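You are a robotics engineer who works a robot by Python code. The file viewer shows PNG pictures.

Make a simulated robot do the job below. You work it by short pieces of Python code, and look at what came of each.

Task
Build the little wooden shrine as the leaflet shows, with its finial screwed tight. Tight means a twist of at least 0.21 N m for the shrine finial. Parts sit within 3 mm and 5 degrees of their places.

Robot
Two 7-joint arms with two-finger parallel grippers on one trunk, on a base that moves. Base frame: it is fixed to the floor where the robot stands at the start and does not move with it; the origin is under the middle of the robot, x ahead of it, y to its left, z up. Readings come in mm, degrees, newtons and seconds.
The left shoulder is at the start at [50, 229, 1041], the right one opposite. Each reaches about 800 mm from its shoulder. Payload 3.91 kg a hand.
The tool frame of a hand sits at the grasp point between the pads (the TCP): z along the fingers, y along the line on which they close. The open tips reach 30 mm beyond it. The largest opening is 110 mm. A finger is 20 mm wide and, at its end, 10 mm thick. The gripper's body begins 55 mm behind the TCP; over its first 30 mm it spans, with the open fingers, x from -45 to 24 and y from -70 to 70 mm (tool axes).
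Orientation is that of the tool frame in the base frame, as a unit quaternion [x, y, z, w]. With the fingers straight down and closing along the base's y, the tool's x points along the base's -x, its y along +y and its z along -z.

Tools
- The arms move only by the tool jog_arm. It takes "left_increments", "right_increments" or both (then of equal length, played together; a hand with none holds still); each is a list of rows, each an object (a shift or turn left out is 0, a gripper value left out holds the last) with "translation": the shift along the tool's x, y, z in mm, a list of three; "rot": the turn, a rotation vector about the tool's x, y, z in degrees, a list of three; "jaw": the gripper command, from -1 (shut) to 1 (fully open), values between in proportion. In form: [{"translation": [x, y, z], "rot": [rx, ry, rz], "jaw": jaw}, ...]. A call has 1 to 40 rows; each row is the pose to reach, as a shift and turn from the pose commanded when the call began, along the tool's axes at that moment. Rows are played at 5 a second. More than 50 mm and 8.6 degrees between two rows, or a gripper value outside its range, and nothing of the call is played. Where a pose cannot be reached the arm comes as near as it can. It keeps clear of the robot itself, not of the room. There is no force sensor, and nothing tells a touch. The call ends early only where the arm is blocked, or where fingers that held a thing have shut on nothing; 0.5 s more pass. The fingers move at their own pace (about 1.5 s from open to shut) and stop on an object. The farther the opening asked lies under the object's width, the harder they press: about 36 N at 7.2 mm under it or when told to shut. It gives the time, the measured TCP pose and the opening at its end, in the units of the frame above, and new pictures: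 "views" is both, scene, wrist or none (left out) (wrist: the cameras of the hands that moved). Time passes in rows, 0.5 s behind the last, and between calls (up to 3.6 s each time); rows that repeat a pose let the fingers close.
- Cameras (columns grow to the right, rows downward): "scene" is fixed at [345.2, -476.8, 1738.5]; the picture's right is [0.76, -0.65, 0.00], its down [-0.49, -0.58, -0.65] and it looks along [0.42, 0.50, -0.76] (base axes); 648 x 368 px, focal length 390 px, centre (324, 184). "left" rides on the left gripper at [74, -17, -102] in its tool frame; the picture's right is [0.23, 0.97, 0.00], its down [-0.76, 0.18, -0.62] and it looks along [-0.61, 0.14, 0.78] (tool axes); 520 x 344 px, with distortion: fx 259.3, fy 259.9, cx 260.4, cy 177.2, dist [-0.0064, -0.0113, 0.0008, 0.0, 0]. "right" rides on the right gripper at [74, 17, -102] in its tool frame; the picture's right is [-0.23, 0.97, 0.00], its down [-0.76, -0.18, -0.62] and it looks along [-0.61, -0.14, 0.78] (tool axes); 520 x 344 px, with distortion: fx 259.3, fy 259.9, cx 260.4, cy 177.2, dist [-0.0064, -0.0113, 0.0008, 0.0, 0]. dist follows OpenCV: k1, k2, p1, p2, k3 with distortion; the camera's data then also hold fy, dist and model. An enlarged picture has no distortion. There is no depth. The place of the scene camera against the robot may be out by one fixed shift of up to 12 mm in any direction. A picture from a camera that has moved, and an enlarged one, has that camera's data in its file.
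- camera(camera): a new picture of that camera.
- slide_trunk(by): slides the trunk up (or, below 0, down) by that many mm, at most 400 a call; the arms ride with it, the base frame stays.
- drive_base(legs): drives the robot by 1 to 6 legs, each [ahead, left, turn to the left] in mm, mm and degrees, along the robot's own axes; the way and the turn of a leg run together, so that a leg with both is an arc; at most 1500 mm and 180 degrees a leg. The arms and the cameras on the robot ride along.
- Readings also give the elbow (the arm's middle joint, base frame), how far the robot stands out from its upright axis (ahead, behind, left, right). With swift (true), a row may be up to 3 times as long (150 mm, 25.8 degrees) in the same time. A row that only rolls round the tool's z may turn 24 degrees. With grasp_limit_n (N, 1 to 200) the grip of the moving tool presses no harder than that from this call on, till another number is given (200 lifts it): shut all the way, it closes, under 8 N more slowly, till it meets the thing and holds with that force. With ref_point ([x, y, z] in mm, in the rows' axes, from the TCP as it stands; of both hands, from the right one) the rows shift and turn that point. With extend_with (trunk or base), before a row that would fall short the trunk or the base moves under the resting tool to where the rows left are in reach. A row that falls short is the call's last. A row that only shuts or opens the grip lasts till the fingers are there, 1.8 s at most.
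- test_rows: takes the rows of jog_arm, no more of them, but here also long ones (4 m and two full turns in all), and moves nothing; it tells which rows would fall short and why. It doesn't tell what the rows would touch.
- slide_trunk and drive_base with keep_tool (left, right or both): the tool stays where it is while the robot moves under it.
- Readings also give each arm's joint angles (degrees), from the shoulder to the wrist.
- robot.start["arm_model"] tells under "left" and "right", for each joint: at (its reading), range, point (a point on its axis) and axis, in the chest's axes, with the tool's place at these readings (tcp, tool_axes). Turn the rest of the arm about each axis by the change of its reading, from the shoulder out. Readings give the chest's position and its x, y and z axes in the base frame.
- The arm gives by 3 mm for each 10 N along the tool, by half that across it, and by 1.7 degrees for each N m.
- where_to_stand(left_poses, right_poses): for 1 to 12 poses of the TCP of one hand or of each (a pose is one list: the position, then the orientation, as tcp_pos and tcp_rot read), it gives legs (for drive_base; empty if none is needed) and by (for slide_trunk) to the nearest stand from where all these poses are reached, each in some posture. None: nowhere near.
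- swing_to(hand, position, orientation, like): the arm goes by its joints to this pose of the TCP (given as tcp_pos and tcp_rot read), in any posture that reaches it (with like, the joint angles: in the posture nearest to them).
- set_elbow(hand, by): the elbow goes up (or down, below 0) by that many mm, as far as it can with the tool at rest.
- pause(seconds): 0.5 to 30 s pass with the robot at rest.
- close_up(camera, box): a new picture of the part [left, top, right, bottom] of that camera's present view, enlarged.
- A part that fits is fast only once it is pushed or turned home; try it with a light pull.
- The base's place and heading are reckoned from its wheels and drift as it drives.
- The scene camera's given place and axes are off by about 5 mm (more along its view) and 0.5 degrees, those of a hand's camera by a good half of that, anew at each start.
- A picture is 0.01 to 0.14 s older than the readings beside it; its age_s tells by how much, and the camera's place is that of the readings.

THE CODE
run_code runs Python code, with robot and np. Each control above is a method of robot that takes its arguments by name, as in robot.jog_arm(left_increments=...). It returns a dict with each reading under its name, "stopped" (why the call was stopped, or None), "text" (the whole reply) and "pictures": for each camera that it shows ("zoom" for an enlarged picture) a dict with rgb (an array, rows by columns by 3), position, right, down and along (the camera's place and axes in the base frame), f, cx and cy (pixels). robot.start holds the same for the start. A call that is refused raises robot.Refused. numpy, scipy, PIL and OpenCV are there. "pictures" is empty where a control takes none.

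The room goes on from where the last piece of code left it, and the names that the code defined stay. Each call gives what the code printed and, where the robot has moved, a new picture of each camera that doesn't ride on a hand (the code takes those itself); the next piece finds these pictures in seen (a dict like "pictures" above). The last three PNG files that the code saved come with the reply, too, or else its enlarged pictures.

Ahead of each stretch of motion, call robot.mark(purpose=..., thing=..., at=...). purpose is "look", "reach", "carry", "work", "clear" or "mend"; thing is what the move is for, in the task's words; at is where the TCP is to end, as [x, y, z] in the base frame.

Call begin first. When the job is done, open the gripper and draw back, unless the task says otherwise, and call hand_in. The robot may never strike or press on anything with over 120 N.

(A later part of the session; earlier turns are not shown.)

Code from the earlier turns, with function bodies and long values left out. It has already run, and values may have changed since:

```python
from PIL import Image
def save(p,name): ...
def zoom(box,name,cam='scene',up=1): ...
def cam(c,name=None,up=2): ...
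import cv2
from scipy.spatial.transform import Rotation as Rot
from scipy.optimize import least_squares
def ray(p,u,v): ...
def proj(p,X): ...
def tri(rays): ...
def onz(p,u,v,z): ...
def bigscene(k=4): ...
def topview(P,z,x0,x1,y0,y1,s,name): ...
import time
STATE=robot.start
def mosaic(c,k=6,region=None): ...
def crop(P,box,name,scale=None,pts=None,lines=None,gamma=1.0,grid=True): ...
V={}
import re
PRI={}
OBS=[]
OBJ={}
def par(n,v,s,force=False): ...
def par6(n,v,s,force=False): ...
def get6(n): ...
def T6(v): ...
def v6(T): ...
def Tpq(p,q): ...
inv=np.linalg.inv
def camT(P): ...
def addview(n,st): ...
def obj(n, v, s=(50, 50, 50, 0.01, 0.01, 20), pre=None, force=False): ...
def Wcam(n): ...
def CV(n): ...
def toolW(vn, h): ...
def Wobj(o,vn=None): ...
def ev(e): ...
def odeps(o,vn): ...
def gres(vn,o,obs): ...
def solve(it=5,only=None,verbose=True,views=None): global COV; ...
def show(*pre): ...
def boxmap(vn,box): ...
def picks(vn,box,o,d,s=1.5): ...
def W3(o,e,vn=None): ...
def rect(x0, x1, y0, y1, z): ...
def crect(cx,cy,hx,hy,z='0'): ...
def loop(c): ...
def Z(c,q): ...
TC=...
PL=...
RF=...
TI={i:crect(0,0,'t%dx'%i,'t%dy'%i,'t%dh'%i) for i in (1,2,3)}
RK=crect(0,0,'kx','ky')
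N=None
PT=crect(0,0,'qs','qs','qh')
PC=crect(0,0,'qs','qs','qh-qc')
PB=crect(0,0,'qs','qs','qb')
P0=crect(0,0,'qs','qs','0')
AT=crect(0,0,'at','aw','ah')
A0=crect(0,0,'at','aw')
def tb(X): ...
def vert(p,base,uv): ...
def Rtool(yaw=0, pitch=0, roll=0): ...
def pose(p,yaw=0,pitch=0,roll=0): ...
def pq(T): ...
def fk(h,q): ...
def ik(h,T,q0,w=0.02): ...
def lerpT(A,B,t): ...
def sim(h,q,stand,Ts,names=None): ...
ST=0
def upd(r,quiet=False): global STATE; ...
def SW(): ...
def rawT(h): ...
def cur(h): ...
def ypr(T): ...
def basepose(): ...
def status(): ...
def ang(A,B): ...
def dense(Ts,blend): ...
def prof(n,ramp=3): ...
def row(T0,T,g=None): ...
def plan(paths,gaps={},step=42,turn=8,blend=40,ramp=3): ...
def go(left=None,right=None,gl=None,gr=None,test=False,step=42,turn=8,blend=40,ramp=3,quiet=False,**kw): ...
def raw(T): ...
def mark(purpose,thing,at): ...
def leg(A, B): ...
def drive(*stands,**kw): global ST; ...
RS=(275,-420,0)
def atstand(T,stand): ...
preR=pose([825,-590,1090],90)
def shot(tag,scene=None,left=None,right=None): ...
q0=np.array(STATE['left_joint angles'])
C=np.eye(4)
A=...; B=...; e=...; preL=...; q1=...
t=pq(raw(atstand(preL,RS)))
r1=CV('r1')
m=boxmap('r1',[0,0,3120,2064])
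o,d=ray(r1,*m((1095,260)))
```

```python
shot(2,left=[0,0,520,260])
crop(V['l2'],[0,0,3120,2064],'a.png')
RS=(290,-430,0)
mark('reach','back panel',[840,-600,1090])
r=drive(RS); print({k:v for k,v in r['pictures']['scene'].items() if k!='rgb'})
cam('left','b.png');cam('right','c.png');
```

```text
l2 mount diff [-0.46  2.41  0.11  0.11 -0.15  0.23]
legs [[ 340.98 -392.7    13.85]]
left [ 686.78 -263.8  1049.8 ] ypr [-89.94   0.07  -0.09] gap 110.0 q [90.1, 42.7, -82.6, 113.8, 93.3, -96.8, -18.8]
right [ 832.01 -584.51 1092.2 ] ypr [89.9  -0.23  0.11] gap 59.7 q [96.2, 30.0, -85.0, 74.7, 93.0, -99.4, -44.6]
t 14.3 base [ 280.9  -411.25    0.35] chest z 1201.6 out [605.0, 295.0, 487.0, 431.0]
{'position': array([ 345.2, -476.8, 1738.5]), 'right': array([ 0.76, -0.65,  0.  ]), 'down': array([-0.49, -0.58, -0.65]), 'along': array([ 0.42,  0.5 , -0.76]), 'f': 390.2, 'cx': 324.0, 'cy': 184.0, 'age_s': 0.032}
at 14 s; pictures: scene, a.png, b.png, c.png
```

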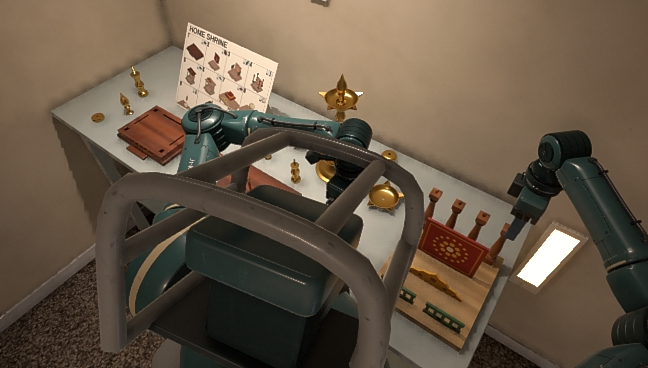

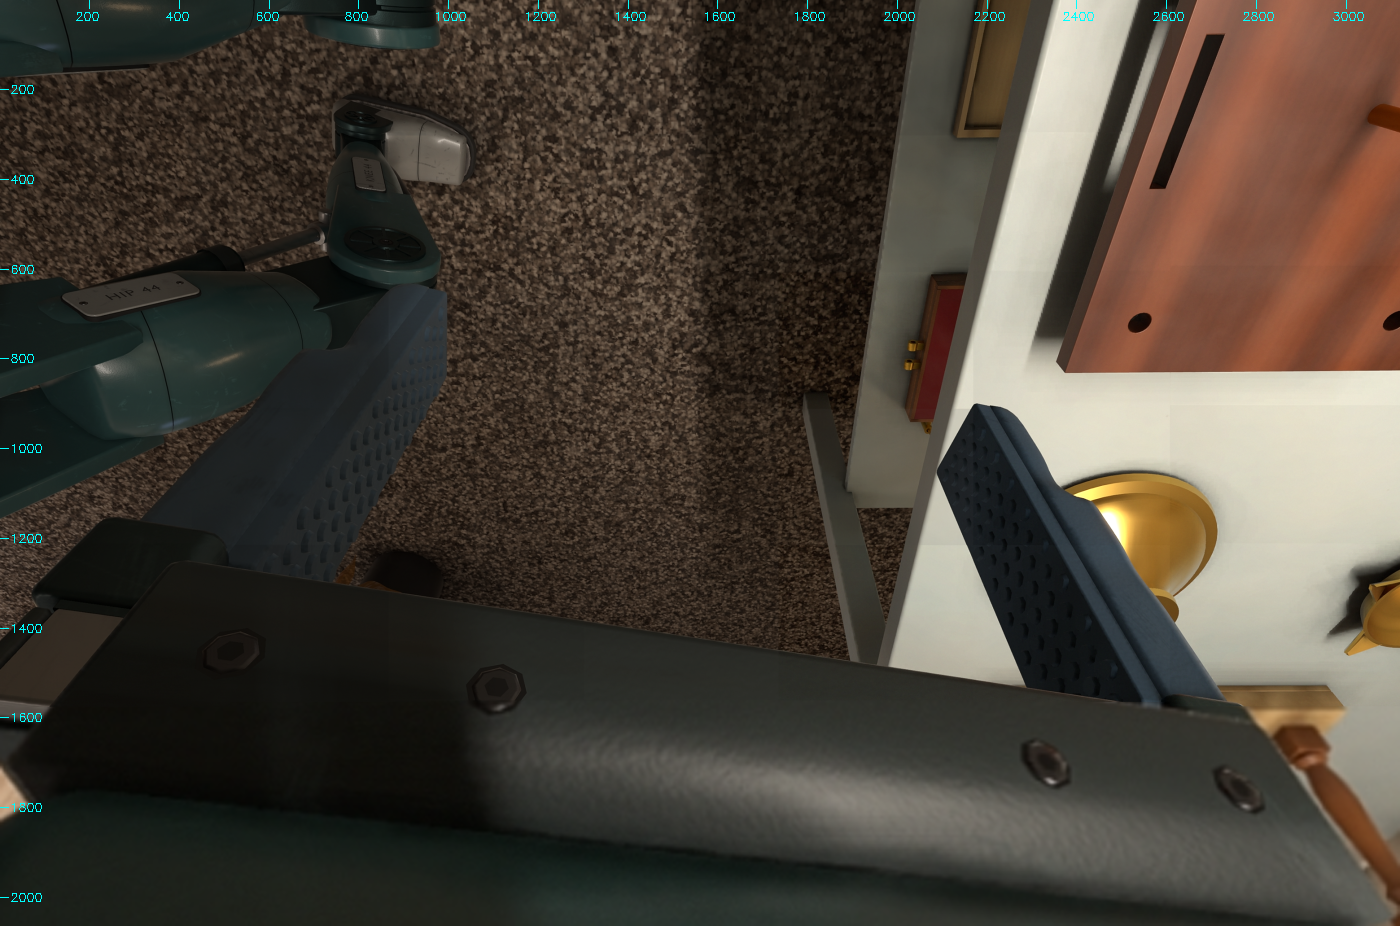

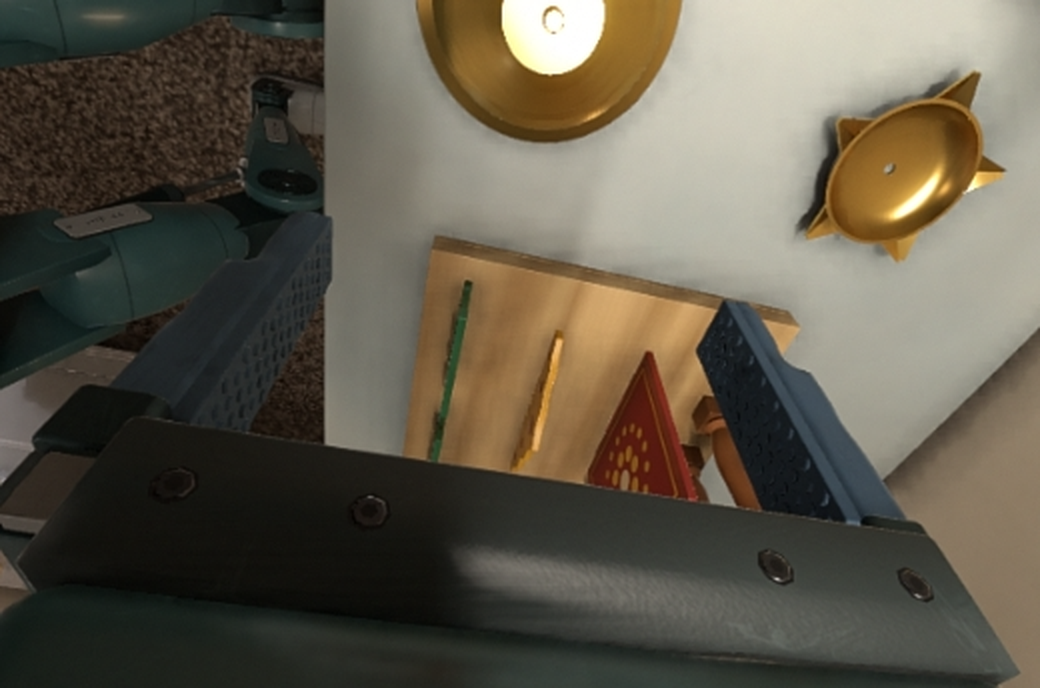

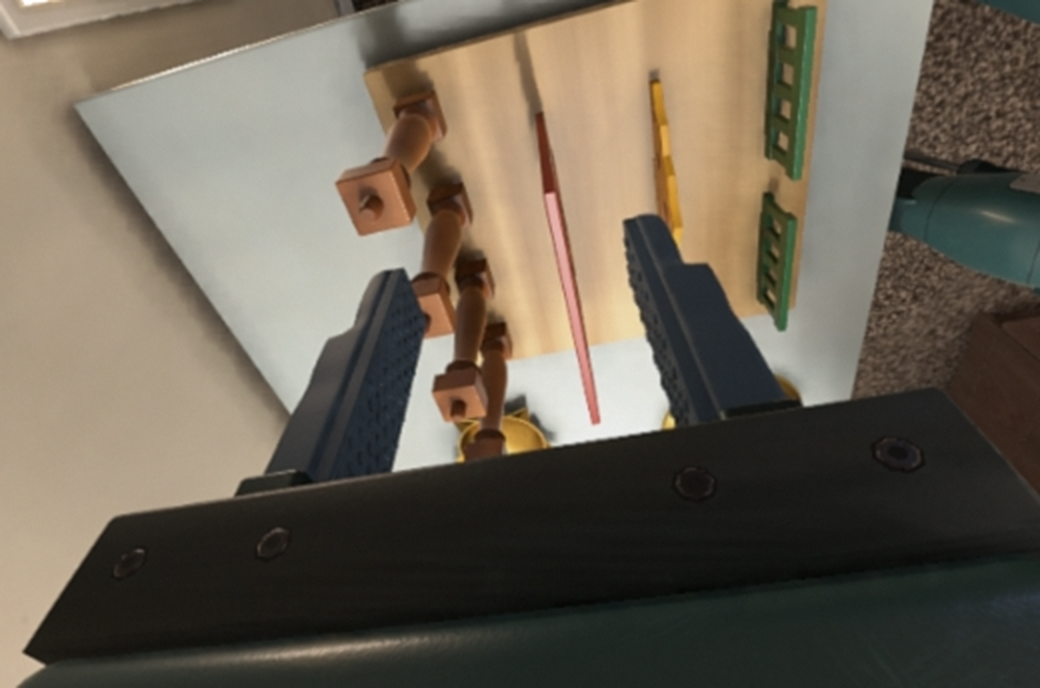

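```python
src3=r'''
def addview(n,st):
    sc=V[n]['cam']=='scene'
    V[n]['rst']=st; V[n]['st']=0 if sc else st
    par6('v_'+n,[0]*6,[1e-3]*6 if sc else [1,1,1,.1,.1,.1],True)
def toolW(vn,h):
    P=V[vn]; hv=vn if P['cam']==h else P.get('mate',{}).get(h)
    S=T6(get6('st%d'%P['rst']))
    if hv: return S@camT(V[hv])@T6(get6('v_'+hv))@inv(TC[h])
    return S@Tpq(P['state'][h+'_tcp_pos'],P['state'][h+'_tcp_rot'])
def boxedges(hx,hy,z0,z1,vert=True):
    a=crect(0,0,hx,hy,z0); b=crect(0,0,hx,hy,z1); return loop(a)+loop(b)+(list(zip(a,b)) if vert else [])
def bx(hx,hy,z0,z1): return ('-%s,-%s,%s'%(hx,hy,z0),'%s,%s,%s'%(hx,hy,z1))
MOD={}
MOD['plinth']=dict(e=sum([loop(c) for c in PL.values()],[]),b=[bx('px','py',-35,0)],s=.1)
MOD['roof']=dict(e=boxedges('rx','ry','-rt',0,False)+loop(RF['slot']),b=[bx('rx','ry','-rt',0),bx(4,4,0,'rh')],s=.1,c=[(c,5.2,2) for c in RF['holes']])
MOD['tier']=dict(e=sum([loop(TI[i]) for i in (1,2,3)],[]),b=[bx('t%dx'%i,'t%dy'%i,0,'t%dh'%i) for i in (1,2,3)],s=.2,c=[('0,0,t3h',5,2)])
MOD['rack']=dict(e=loop(RK),b=[bx('kx','ky',-22,0)],s=.6)
MOD['panel']=dict(e=boxedges('nt','nw',0,'nh'),b=[bx('nt','nw',0,'nh')],s=.3)
MOD['rail']=dict(e=boxedges('at','aw','ah-ab','ah',False)+loop(crect(0,0,'at','aw','0')),b=[bx('at','aw',0,'ah')],s=.3)
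MOD['p']=dict(e=boxedges('qs','qs','qh-qc','qh')+boxedges('qs','qs',0,'qb'),b=[bx('qs','qs','qh-qc','qh'),bx('qs','qs',0,'qb'),bx(10,10,0,'qh'),bx(4,4,0,'qh+qp')],s=.3)
MOD['crest']=dict(e=[('-et,0,eh','et,0,eh'),('-et,-ew,0','-et,ew,0'),('et,-ew,0','et,ew,0')],b=[bx('et','ew',0,10),bx('et',30,0,35)],s=.3)
KIND={}; ACT=set()
def kind(o): return KIND.get(o) or re.match(r'[a-z]+',o).group()
def hit(o,X,lo,hi):
    d=X-o; d=np.where(np.abs(d)<1e-9,1e-9,d); t0=(lo-o)/d; t1=(hi-o)/d
    tn=np.minimum(t0,t1).max(1); tf=np.maximum(t0,t1).min(1); return (tn<tf)&(tn<1)&(tf>0)
def occluders(vn):
    out=[]
    for o in V[vn].get('act',ACT):
        Ti=inv(Wobj(o,vn))
        for lo,hi in MOD[kind(o)]['b']: out.append((Ti,ev(lo)+.15,ev(hi)-.15))
    for h in ('left','right'):
        Ti=inv(toolW(vn,h)); g=V[vn]['state'][h+'_finger_gap']/2
        for s in (1,-1):
            for th,z0,z1 in ((12,0,32),(19,-60,6)):
                y=sorted([s*(g-1),s*(g+th)]); out.append((Ti,np.array([-12.5,y[0],z0]),np.array([12.5,y[1],z1])))
            y=sorted([s*(g-2),s*(g+24)]); out.append((Ti,np.array([-17,y[0],-60]),np.array([17,y[1],-42])))
        out.append((Ti,np.array([-47,-72,-200]),np.array([26,72,-52])))
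    return out
def visible(vn,X,occ,P):
    ok=((X-P['position'])@P['along'])>20; uv=np.atleast_2d(proj(P,X)); H,W=P['rgb'].shape[:2]
    ok&=(uv[:,0]>15)&(uv[:,0]<W-15)&(uv[:,1]>15)&(uv[:,1]<H-15)
    if P['cam']=='left': ok&=uv[:,1]<1180+uv[:,0]*.135
    if P['cam']=='right': ok&=uv[:,1]<1590-uv[:,0]*.16
    rg=P.get('region')
    if rg is not None:
        m=np.zeros(len(X),bool)
        for r in np.atleast_2d(rg)*6: m|=(uv[:,0]>r[0])&(uv[:,0]<r[2])&(uv[:,1]>r[1])&(uv[:,1]<r[3])
        ok&=m
    for poly in P.get('hide',[]): ok&=np.array([cv2.pointPolygonTest(np.array(poly,np.float32),(float(u),float(v)),False)<0 for u,v in uv])
    for Ti,lo,hi in occ: ok&=~hit(Ti[:3,:3]@P['position']+Ti[:3,3],X@Ti[:3,:3].T+Ti[:3,3],lo,hi)
    return ok,uv
_gi={}
def gimg(vn):
    if vn not in _gi:
        if len(_gi)>3: _gi.clear()
        _gi[vn]=cv2.GaussianBlur(V[vn]['rgb'].astype(np.float32),(0,0),.9)
    return _gi[vn]
def samp(I,p):
    sh=p.shape[:-1]; q=(p.reshape(-1,sh[-1],2)-.5).astype(np.float32)
    return cv2.remap(I,q[...,0],q[...,1],cv2.INTER_LINEAR,borderMode=cv2.BORDER_REPLICATE).reshape(sh+(3,))
def gprof(I,uv,n,R):
    ds=np.arange(-R,R+.01,.5); p=uv[:,None,:]+ds[None,:,None]*(n[:,None,:] if n.ndim==2 else n); nn=n[:,None,:] if n.ndim==2 else n
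    return ds,(samp(I,p+nn*.75)-samp(I,p-nn*.75))/1.5
def vedges(vn,o,occ=None,sp=3):
    P=CV(vn); occ=occluders(vn) if occ is None else occ; T=Wobj(o,vn); out=[]
    for a,b in MOD[kind(o)]['e']:
        A=T[:3,:3]@ev(a)+T[:3,3]; B=T[:3,:3]@ev(b)+T[:3,3]
        if min((A-P['position'])@P['along'],(B-P['position'])@P['along'])<20: continue
        ua,ub=proj(P,[A,B]); L=np.linalg.norm(ub-ua)
        if L<12: continue
        m=min(.25,max(3/L,1.2/np.linalg.norm(B-A))); t=np.linspace(m,1-m,int(np.clip(L/sp,5,200))); X=A+t[:,None]*(B-A)
        ok,uv=visible(vn,X,occ,P)
        if ok.sum()<5: continue
        d=(ub-ua)/L; out.append(dict(a=a,b=b,uv=uv[ok],d=d,n=np.array([-d[1],d[0]]),px=P['f']/np.mean((X[ok]-P['position'])@P['along'])))
    return out
def coarse(vn,objs,R=40):
    occ=occluders(vn); E=sum([vedges(vn,o,occ,6) for o in objs],[])
    if not E: return np.zeros(2)
    I=gimg(vn); g=np.arange(-R,R+1,2.); S=np.stack(np.meshgrid(g,g),-1).reshape(-1,2); tot=np.zeros(len(S))
    for e in E:
        uv=e['uv'][::max(1,len(e['uv'])//12)]; p=uv[:,None,:]+S[None]
        a=samp(I,p+e['n']*2.5);b=samp(I,p-e['n']*2.5); tot+=np.sqrt(np.linalg.norm(np.log((a+15)/(b+15)).mean(0),axis=-1))
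    return S[np.argmax(tot)]
def measure(vn,o,R=6,shift=(0,0),thr=2.0,skip=()):
    global OBS
    OBS[:]=[ob for ob in OBS if not(ob['v']==vn and ob['o']==o and not ob.get('man'))]
    I=gimg(vn); occ=occluders(vn); E=vedges(vn,o,occ); cnt=0; P=CV(vn)
    for e in E:
        if (e['a'],e['b']) in skip: continue
        uv=e['uv']+shift; n=e['n']; s=(uv-uv.mean(0))@e['d']; hl=max(np.abs(s).max(),1); s=s/hl
        # drop edges with a parallel neighbour that is too near
        near=[abs((f['uv'][np.argmin(np.linalg.norm(f['uv']-e['uv'].mean(0),axis=1))]-e['uv'].mean(0))@n) for f in E if f is not e and abs(f['d']@e['d'])>.97 and np.linalg.norm(f['uv']-e['uv'].mean(0),axis=1).min()<25]
        if near and min(near)<4: continue
        Re=max(2,min(R,round(.6*min(near)))) if near else R
        ds,G=gprof(I,uv,n,Re+4); best=None; ii=np.arange(8,len(ds)-8)
        for sl in np.arange(-6,6.1,1) if hl>40 else ([-2,-1,0,1,2] if hl>15 else [0]):
            off=np.round(sl*s).astype(int); g=np.linalg.norm(G[np.arange(len(s))[:,None],ii[None]+off[:,None]].mean(0),axis=-1)
            pk=[j for j in range(1,len(g)-1) if g[j]>=g[j-1] and g[j]>=g[j+1]]
            if pk:
                j=max(pk,key=lambda j:g[j])
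                if best is None or g[j]>best[0]: best=(g[j],ii[j],off)
        if best is None or best[0]<thr: continue
        _,j,off=best; k=np.arange(len(s)); col=G[k,j+off].mean(0); col/=np.linalg.norm(col); g=G@col
        w=np.clip(j+off[:,None]+np.arange(-3,4)[None],1,len(ds)-2); jj=w[k,np.argmax(g[k[:,None],w],1)]
        y0,y1,y2=g[k,jj-1],g[k,jj],g[k,jj+1]; good=(y1>=y0)&(y1>=y2)&(y1>.45*best[0])
        if good.sum()<max(4,.4*len(s)): continue
        dd=ds[jj]+.25*(y0-y2)/np.minimum(y0-2*y1+y2,-1e-6)
        for _ in range(2):
            c=np.polyfit(s[good],dd[good],1); r=dd-np.polyval(c,s); good&=np.abs(r)<max(.5,2*r[good].std())
            if good.sum()<4: break
        if good.sum()<4: continue
        i0,i1=np.where(good)[0][[0,-1]]
        OBS.append(dict(v=vn,o=o,a=e['a'],b=e['b'],uv=np.array([uv[i]+n*np.polyval(c,s[i]) for i in (i0,i1)]),s=np.hypot(.5,MOD[kind(o)]['s']*e['px'])*(1.5 if hl<15 else 1))); cnt+=1
    T=Wobj(o,vn)
    for c,rad,ax in MOD[kind(o)].get('c',[]):
        r=circ(vn,T,ev(c),rad,ax,R,shift,occ)
        if r is not None: OBS.append(dict(v=vn,o=o,a=c,uv=r[0],s=np.hypot(.4,.07*r[2]),rad=r[1])); cnt+=1
    return cnt
def circ(vn,T,c,rad,ax=2,R=6,shift=(0,0),occ=[],frac=.6):
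    P=CV(vn); I=gimg(vn); t=np.linspace(0,2*np.pi,48,endpoint=False); e1,e2=[T[:3,i] for i in range(3) if i!=ax]; C=T[:3,:3]@c+T[:3,3]; nrm=T[:3,ax]
    X=C+rad*(np.cos(t)[:,None]*e1+np.sin(t)[:,None]*e2); ok,uv=visible(vn,X,occ,P)
    if ok.mean()<frac or abs((C-P['position'])@nrm)/np.linalg.norm(C-P['position'])<.2: return None
    d=np.roll(uv,-1,0)-np.roll(uv,1,0); n=np.stack([-d[:,1],d[:,0]],1); n/=np.linalg.norm(n,axis=1)[:,None]; uv=uv[ok]+shift; n=n[ok]
    ds,G=gprof(I,uv,n,R); col=G.sum((0,1)); col/=np.linalg.norm(col); g=G@col; j=np.argmax(g,1); q=uv+ds[j][:,None]*n
    xy=[]
    for u in q: o,dd=ray(P,*u); Y=o+dd*((C-o)@nrm)/(dd@nrm)-C; xy.append([Y@e1,Y@e2])
    xy=np.array(xy); r=least_squares(lambda p:np.linalg.norm(xy-p[:2],axis=1)-p[2],[*xy.mean(0),rad],loss='cauchy',f_scale=.15)
    if np.median(np.abs(r.fun))>.3 or abs(r.x[2]-rad)>max(1,.2*rad): return None
    return proj(P,C+r.x[0]*e1+r.x[1]*e2),r.x[2],P['f']/((C-P['position'])@P['along']),r.x[:2]
def over(vn,objs,name,box=None,pad=60,gamma=.75,model=True,maxs=2.5):
    P=CV(vn); occ=occluders(vn); E=sum([vedges(vn,o,occ) for o in objs],[])
    if box is None:
        u=np.concatenate([e['uv'] for e in E]); box=[*(u.min(0)-pad),*(u.max(0)+pad)]
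    box=[int(v) for v in box]; print(name,'box',box)
    pts=[q for ob in OBS if ob['v']==vn and ob['o'] in objs for q in np.atleast_2d(ob['uv'])]
    ln=[(q-e['d']*.8,q+e['d']*.8) for e in E for q in e['uv'][::2]]
    crop(P,box,name,pts=pts or None,lines=ln if model else None,gamma=gamma); return box
def shot(tag,scene=None,left=None,right=None):
    mate={}
    for c,rg in (('scene',scene),('left',left),('right',right)):
        if rg is None: continue
        n=c[0]+str(tag); rg=[0,0,520,265] if rg is True else rg; V[n]=mosaic(c,6,rg); addview(n,ST); V[n]['mate']=mate; V[n]['region']=rg; V[n]['act']=set(ACT)
        if c!='scene':
            mate[c]=n; print(n,'mount diff',v6(inv(rawT(c))@camT(V[n])@inv(TC[c])))
'''
exec(src3)
par('ab',9,5)
ACT|=set(OBJ)
for n in V: addview(n,0); V[n]['act']=set(ACT)
V['l0']['region']=[0,110,520,270];V['r0']['region']=[140,20,520,250];V['l1']['region']=[60,110,520,260];V['s1']['region']=[100,90,330,250]
V['s0']['hide']=[[(740,850),(1130,830),(1160,1100),(1280,1200),(1300,2200),(700,2200)]]; V['s1']['hide']=[[(1600,1050),(2000,1050),(2000,2200),(1550,2200)]]
solve(6,verbose=False)
shot(3,left=True,right=True)
t=time.time()
for vn,os_ in (('s0',['plinth','roof','tier','rack','panel','rail1','rail2','p1','p2','p3','p4']),('s1',['plinth','tier']),('l0',['plinth','roof','tier']),('r0',['roof']),('l1',['plinth','roof','tier']),('r1',['roof']),('l2',['roof'])):
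    for o in os_:
        sh=coarse(vn,[o],20) if vn in('l1','r1','l2') else (0,0); print(vn,o,sh,measure(vn,o,4,sh),end='; ')
solve(6); print(time.time()-t)
show('c_scene','c_left','c_right','v_l0','v_l1','v_l2','v_r0','v_r1')
RO=['rack','panel','rail1','rail2','p1','p2','p3','p4','crest']
over('l3',RO,'a.png');over('r3',RO,'b.png');over('l2',['roof'],'c.png')
```

```text
l3 mount diff [-2.24 -0.56 -0.24  0.1   0.04  0.07]
r3 mount diff [ 0.84  1.81  2.71 -0.12 -0.1  -0.02]
s0 plinth (0, 0) 22; s0 roof (0, 0) 13; s0 tier (0, 0) 9; s0 rack (0, 0) 4; s0 panel (0, 0) 5; s0 rail1 (0, 0) 4; s0 rail2 (0, 0) 3; s0 p1 (0, 0) 12; s0 p2 (0, 0) 3; s0 p3 (0, 0) 4; s0 p4 (0, 0) 7; s1 plinth (0, 0) 26; s1 tier (0, 0) 10; l0 plinth (0, 0) 15; l0 roof (0, 0) 9; l0 tier (0, 0) 10; r0 roof (0, 0) 7; l1 plinth [ 2. -2.] 22; l1 roof [2. 0.] 11; l1 tier [2. 0.] 13; r1 roof [0. 0.] 0; l2 roof [ 4. 12.] 8; s0/plinth 0.4(47); s0/tier 0.5(22); l0/plinth 0.4(30); l0/tier 0.6(21); l0/roof 0.3(21); s0/roof 0.4(28); r0/roof 0.3(18); s0/rack 0.5(8); r0/rack 0.4(1); s0/p1 0.5(21); s0/p2 0.2(10); s0/p3 0.3(11); s0/p4 0.5(16); s0/panel 0.7(11); s0/rail1 0.7(10); s0/rail2 0.8(9); r0/rail1 0.6(2); s0/crest 0.1(4); s1/plinth 0.3(26); s1/tier 0.3(10); l1/plinth 0.3(22); l1/roof 0.2(11); l1/tier 0.8(13); l2/roof 0.3(8)
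1.5738537311553955
c_scene [ 0.18 -9.1   5.43 -0.08  0.24 -0.04] +- [2.85 2.08 3.85 0.05 0.13 0.15]
c_left [-1.86 -1.45 -1.52  0.17 -0.23 -0.03] +- [0.98 1.53 1.89 0.08 0.13 0.16]
c_right [ 0.53 -0.27 -0.42 -0.2   0.17  0.11] +- [1.48 1.72 2.1  0.15 0.16 0.17]
v_l0 [ 0.22  0.16 -0.56  0.03 -0.03 -0.03] +- [0.73 0.72 0.67 0.07 0.07 0.06]
v_l1 [-0.54  0.07  0.06  0.02 -0.03  0.14] +- [0.73 0.82 0.8  0.07 0.07 0.06]
v_l2 [ 0.02 -0.46  0.38 -0.03  0.04 -0.11] +- [0.95 0.92 0.86 0.09 0.09 0.07]
v_r0 [ 0.08 -0.04 -0.03 -0.02  0.02  0.01] +- [0.95 0.96 0.97 0.1  0.1  0.1 ]
v_r1 [0. 0. 0. 0. 0. 0.] +- [1.  1.  1.  0.1 0.1 0.1]
a.png box [1202, 729, 2472, 1393]
b.png box [852, -44, 2503, 1254]
c.png box [2294, -44, 3163, 891]
at 14 s; pictures: a.png, b.png, c.png
```

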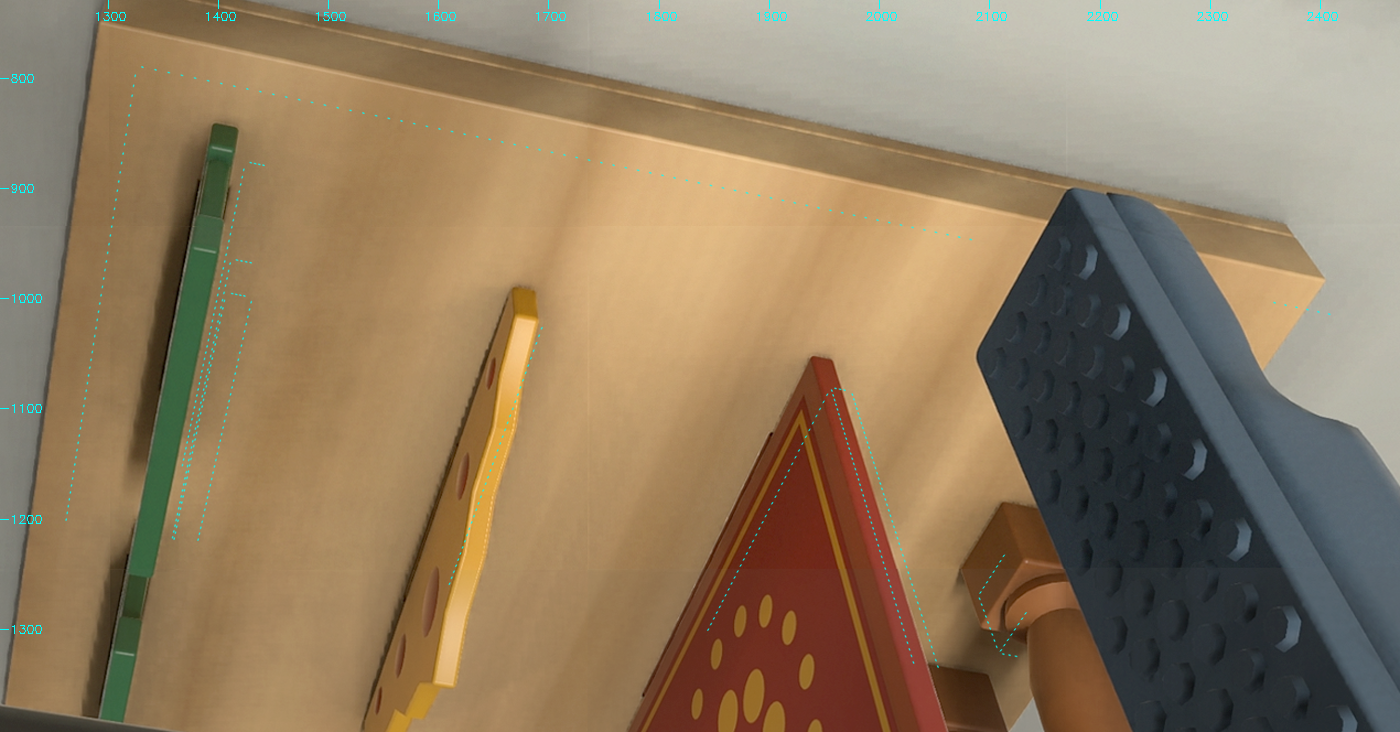

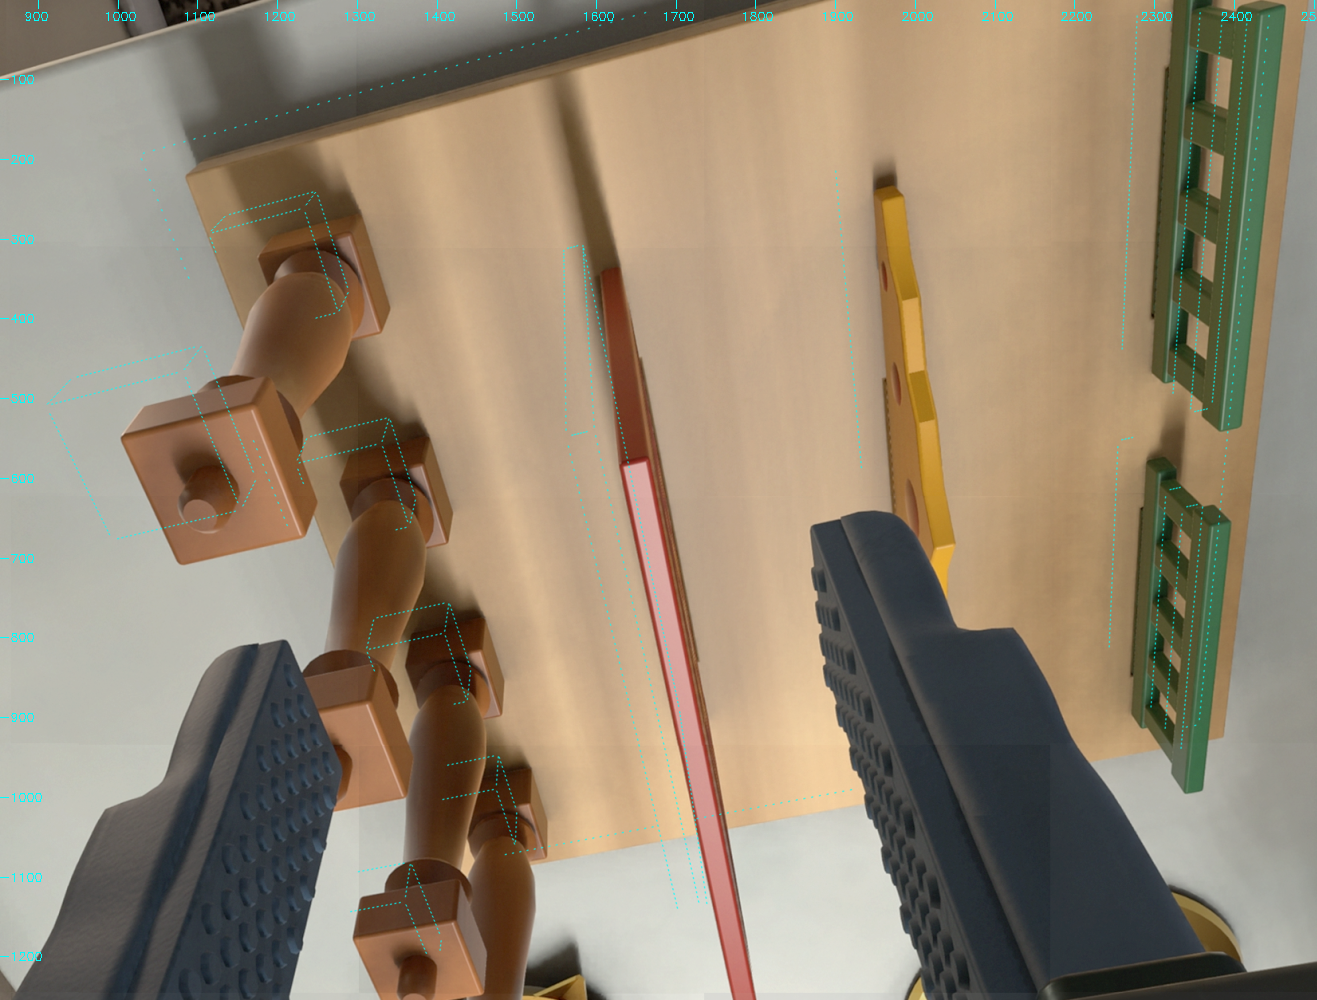

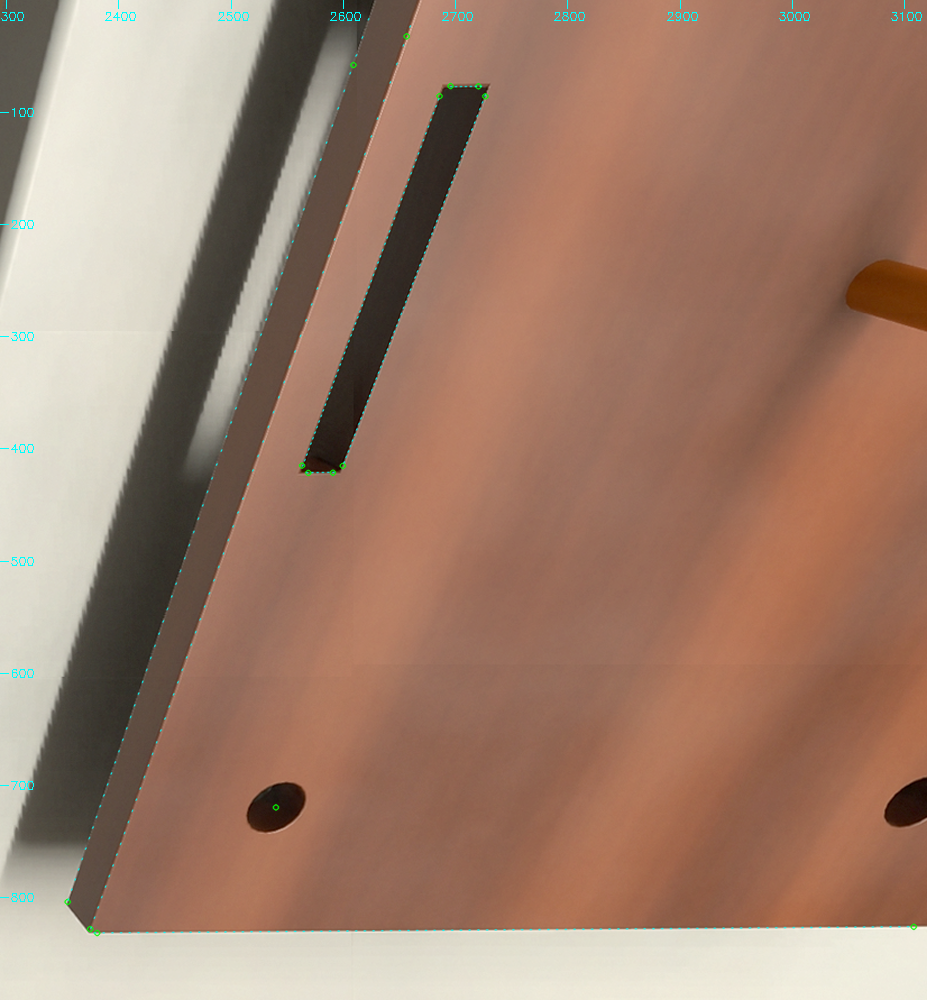

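```python
NT=crect(0,0,'nt','nw','nh');N0=crect(0,0,'nt','nw')
b=[1202,729,2472,1393]
picks('l3',b,'rack',Z(RK,[(96,21),(1326,281)]),3)
picks('l3',b,'rail1',{**Z(A0,[(212,122),(239,127)]),**Z(AT,[(192,247),(218,252),(153,577),(131,574)])},2.5)
picks('l3',b,'panel',Z(N0,[(811,355),(833,359)]),2.5)
picks('l3',b,'crest',{'-et,ew,0':(514,286),'et,ew,0':(536,290),'-et,0,eh':(433,684),'et,0,eh':(456,687)},2.5)
picks('l3',b,'p1',{**Z(P0,[(1002,502),N,N,(960,572)]),PB[0]:(1027,560)},2.5)
b=[852,-44,2503,1254]
picks('r3',b,'rack',Z(RK,[(1224,737),N,(186,175)]),3)
picks('r3',b,'p4',{**Z(PT,[(304,537),(180,566),(120,437),(252,405)]),P0[3]:(358,215),PB[0]:(383,334),PB[2]:(258,257),'0,0,qh+qp':(198,514)},3)
picks('r3',b,'p2',{**Z(PT,[N,N,(353,938),(455,921)]),PC[3]:(460,880)},3)
picks('r3',b,'panel',{**Z(NT,[N,N,(620,464),(648,457)]),**Z(N0,[N,N,(599,271),(619,266)])},2.5)
picks('r3',b,'rail1',Z(AT,[(1203,790),(1185,794),(1210,523),(1231,518)]),2.5)
picks('r3',b,'rail2',Z(AT,[(1242,427),(1220,432),(1261,10),(1286,3)]),2.5)
picks('r3',b,'crest',{'-et,-ew,0':(895,185),'et,-ew,0':(874,190),'-et,0,eh':(955,544),'et,0,eh':(934,548)},2.5)
solve(6,verbose=False)
for vn in ('l3','r3'):
    for o in RO: measure(vn,o,4)
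solve(6,verbose=['l3','r3'])
show('c_scene','c_left','c_right','st1','v_l3','v_r3','nt nw nh at aw ah ab et ew eh qs qh qc qb qp','px py hx hy hs sy sl sw bx bl bw','rx ry rt cx cl cw rh')
def fkT(st,h):
    C=np.eye(4); C[:3,3]=st['chest position']; M=np.array(st['chest axes']).T; u,_,vt=np.linalg.svd(M); C[:3,:3]=u@vt; return C@fk(h,st[h+'_joint angles'])[0]
def dW(A,B): return np.r_[A[:3,3]-B[:3,3],Rot.from_matrix(A[:3,:3]@B[:3,:3].T).as_rotvec(degrees=True)]
for h in ('left','right'):
  for n in V:
    if V[n]['cam']==h:
        st=V[n]['state']; T=Tpq(st[h+'_tcp_pos'],st[h+'_tcp_rot']); print(n,'cam',v6(inv(T)@camT(V[n])),'fk',dW(fkT(st,h),T))
over('l3',RO,'a.png');over('r3',RO,'b.png')
```

```text
l3/rack 0.8(5); l3/rail1 0.5(10); l3/panel 0.5(6); l3/crest 0.4(5); l3/p1 55.2(3); r3/rack 0.5(6); r3/p4 0.7(24); r3/p2 0.7(13); r3/panel 1.0(12); r3/rail1 0.6(11); r3/rail2 0.3(8); r3/crest 1.2(5); l3/rail2 0.6(1); l3/p2 2.2(3); l3/p3 0.3(1); r3/p1 0.7(5); r3/p3 0.8(14)
c_scene [-0.05 -9.31  5.2  -0.1   0.24 -0.03] +- [2.31 1.83 3.26 0.04 0.11 0.13]
c_left [-1.9  -1.53 -1.63  0.16 -0.24 -0.04] +- [0.84 1.49 1.8  0.07 0.11 0.13]
c_right [ 0.35 -0.3  -0.42 -0.16  0.16  0.15] +- [1.19 1.58 1.89 0.09 0.13 0.14]
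st1 [10.06 -6.31  0.04 -0.01 -0.    0.07] +- [2.05 2.63 0.29 0.03 0.03 0.11]
v_l3 [-0.03  0.15 -0.34 -0.03  0.01 -0.03] +- [0.93 0.92 0.83 0.09 0.08 0.08]
v_r3 [-0.08 -0.03 -0.09  0.02 -0.01  0.03] +- [0.94 0.9  0.85 0.08 0.09 0.08]
nt=2.79(0.07) nw=77.01(0.30) nh=139.70(0.64) at=2.69(0.06) aw=46.86(0.19) ah=48.06(0.30) ab=11.70(0.31) et=2.79(0.14) ew=79.94(0.38) eh=53.53(0.49) qs=12.71(0.06) qh=149.83(0.64) qc=15.13(0.20) qb=21.84(0.27) qp=11.42(0.41)
px=83.78(0.32) py=113.93(0.43) hx=62.06(0.23) hy=92.08(0.34) hs=7.47(0.05) sy=92.19(0.34) sl=30.40(0.16) sw=3.33(0.07) bx=62.23(0.26) bl=50.16(0.42) bw=3.32(0.11)
rx=89.93(0.34) ry=120.01(0.44) rt=11.92(0.15) cx=78.13(0.30) cl=28.56(0.12) cw=3.47(0.05) rh=74.27(0.55)
l0 cam [  75.    -17.19 -102.83  -38.63   -0.11   76.79] fk [-1.03  1.   -0.24 -0.12 -0.02  0.04]
l1 cam [  73.8   -17.89 -103.04  -38.61   -0.17   76.64] fk [ 0.6  -0.55  0.53 -0.07 -0.02  0.06]
l2 cam [  73.    -17.19 -104.25  -38.52   -0.08   77.07] fk [ 0.18 -1.25  0.21  0.    0.09 -0.22]
l3 cam [  72.71  -17.48 -103.16  -38.57   -0.2    76.86] fk [-0.17 -0.41  1.51 -0.04  0.07 -0.04]
r0 cam [  72.93   15.76 -104.87  -38.55   -0.11  103.19] fk [-0.31 -0.01 -0.08 -0.11  0.   -0.07]
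r1 cam [  75.88   14.43 -103.76  -38.59    0.06  103.16] fk [ 0.13  0.33  1.27  0.06 -0.05  0.06]
r3 cam [  73.95   17.33 -102.07  -38.61    0.04  103.17] fk [-0.76  0.19  0.6   0.02 -0.07  0.01]
a.png box [1169, 690, 2459, 1399]
b.png box [942, -44, 2552, 1269]
at 14 s; pictures: a.png, b.png
```

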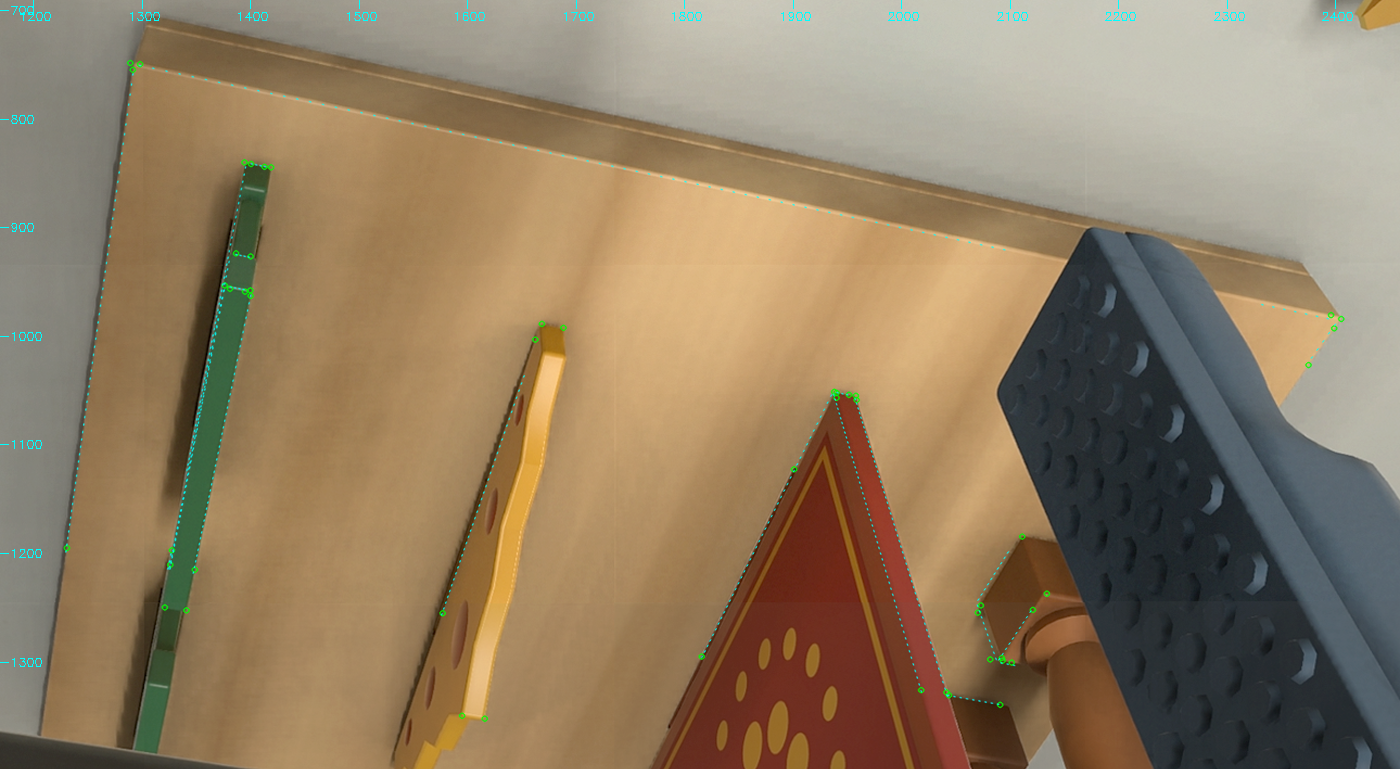

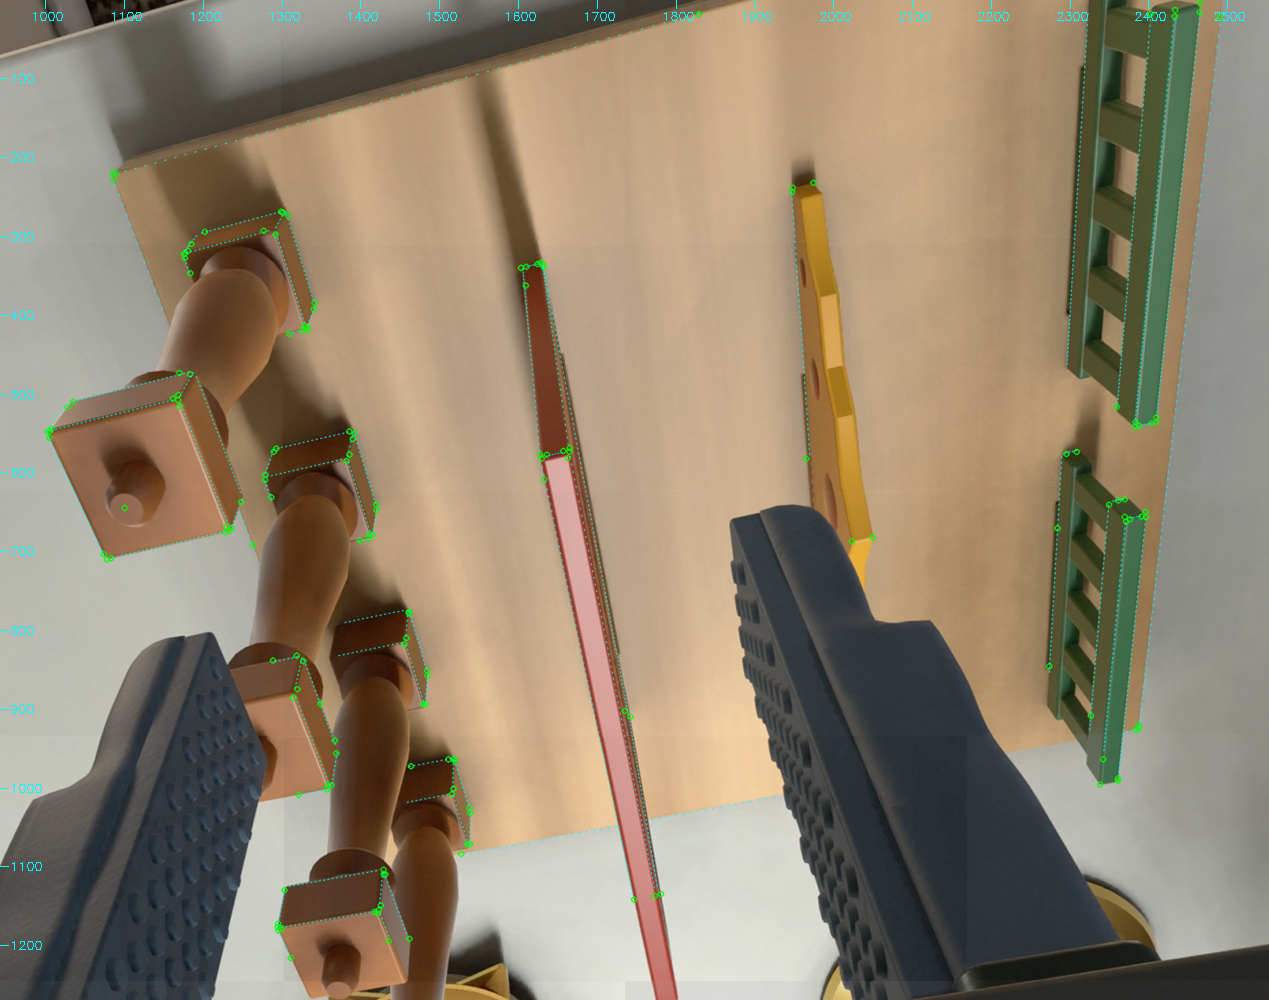

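```python
OBS[:]=[ob for ob in OBS if not(ob['v']=='l3' and ob['o'] in('p1','p2','p3'))]
for n,v in dict(hx=62,hy=92,rx=90,ry=120,px=84,py=114).items(): PRI[n]=(v,.15)
TC={'left':T6([74,-17.3,-102.5,-38.58,-0.1,76.84]),'right':T6([74,17.3,-102.5,-38.58,0,103.17])}
def fuse(st,h,p0=None):
    T=Tpq(st[h+'_tcp_pos'],st[h+'_tcp_rot']); d=dW(fkT(st,h),T)*[.15,.15,.15,.3,.3,.3]
    if p0 is not None: d+=dW(camT(p0)@inv(TC[h]),T)*[.08,.08,.08,.3,.3,.3]
    T=T.copy(); T[:3,3]+=d[:3]; T[:3,:3]=Rot.from_rotvec(d[3:],degrees=True).as_matrix()@T[:3,:3]; return T
def addview(n,st):
    P=V[n]; sc=P['cam']=='scene'; P['rst']=st; P['st']=0 if sc else st
    par6('v_'+n,[0]*6,[1e-3]*6 if sc else [.5,.5,.5,.07,.07,.07],True)
    if not sc:
        T=fuse(P['state'],P['cam'],P['p0'])@TC[P['cam']]; P.update(position=T[:3,3],right=T[:3,0],down=T[:3,1],along=T[:3,2])
for n in V: addview(n,V[n]['rst'])
for o in('p1','p2'): measure('l3',o,4)
solve(6,verbose=False); show('c_scene','c_left','c_right','st1',*['v_'+n for n in V if n[0]!='s'])
ims=[]
for vn in ('l3','r0','r3'):
    h=V[vn]['cam']; g=V[vn]['state'][h+'_finger_gap']/2; P=CV(vn); T=toolW(vn,h); rowi=[]
    for sg in (-1,1):
        X=np.array([[10,sg*g,30],[-10,sg*g,30]])@T[:3,:3].T+T[:3,3]; uv=proj(P,X); c=uv.mean(0).round(); b=[c[0]-160,c[1]-160,c[0]+160,c[1]+160]; print(vn,sg,b)
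        rowi.append(crop(P,b,None,scale=2,pts=uv,gamma=.6))
    Image.fromarray(np.hstack(rowi)).save(vn+'.png')
```

```text
c_scene [-0.16 -9.1   6.1  -0.09  0.27 -0.03] +- [1.58 1.67 1.99 0.04 0.1  0.1 ]
c_left [-1.46 -1.62 -1.1   0.15 -0.24 -0.04] +- [0.53 1.38 1.68 0.06 0.09 0.11]
c_right [ 0.06  0.75  0.35 -0.21  0.13  0.13] +- [0.75 1.45 1.75 0.08 0.11 0.12]
st1 [10.15 -6.79 -0.11  0.    0.02  0.02] +- [1.32 1.62 0.29 0.03 0.03 0.09]
v_l0 [ 0.36 -0.22 -0.34  0.02  0.01 -0.01] +- [0.4  0.41 0.35 0.05 0.05 0.04]
v_r0 [-0.01  0.24 -0.34 -0.04  0.02 -0.  ] +- [0.48 0.47 0.45 0.06 0.06 0.06]
v_l1 [-0.46  0.09  0.42 -0.   -0.02  0.04] +- [0.4  0.42 0.35 0.05 0.05 0.04]
v_r1 [0. 0. 0. 0. 0. 0.] +- [0.5  0.5  0.5  0.07 0.07 0.07]
v_l2 [ 0.05 -0.03 -0.07 -0.    0.01 -0.  ] +- [0.46 0.45 0.43 0.06 0.06 0.05]
v_l3 [-0.01  0.1  -0.03 -0.01 -0.01 -0.03] +- [0.49 0.47 0.46 0.06 0.06 0.06]
v_r3 [ 0.01 -0.21  0.35  0.03 -0.01  0.01] +- [0.49 0.47 0.45 0.06 0.06 0.06]
l3 -1 [np.float64(851.0), np.float64(565.0), np.float64(1171.0), np.float64(885.0)]
l3 1 [np.float64(1949.0), np.float64(790.0), np.float64(2269.0), np.float64(1110.0)]
r0 -1 [np.float64(870.0), np.float64(756.0), np.float64(1190.0), np.float64(1076.0)]
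r0 1 [np.float64(1981.0), np.float64(524.0), np.float64(2301.0), np.float64(844.0)]
r3 -1 [np.float64(1104.0), np.float64(707.0), np.float64(1424.0), np.float64(1027.0)]
r3 1 [np.float64(1706.0), np.float64(582.0), np.float64(2026.0), np.float64(902.0)]
at 14 s; pictures: l3.png, r0.png, r3.png
```

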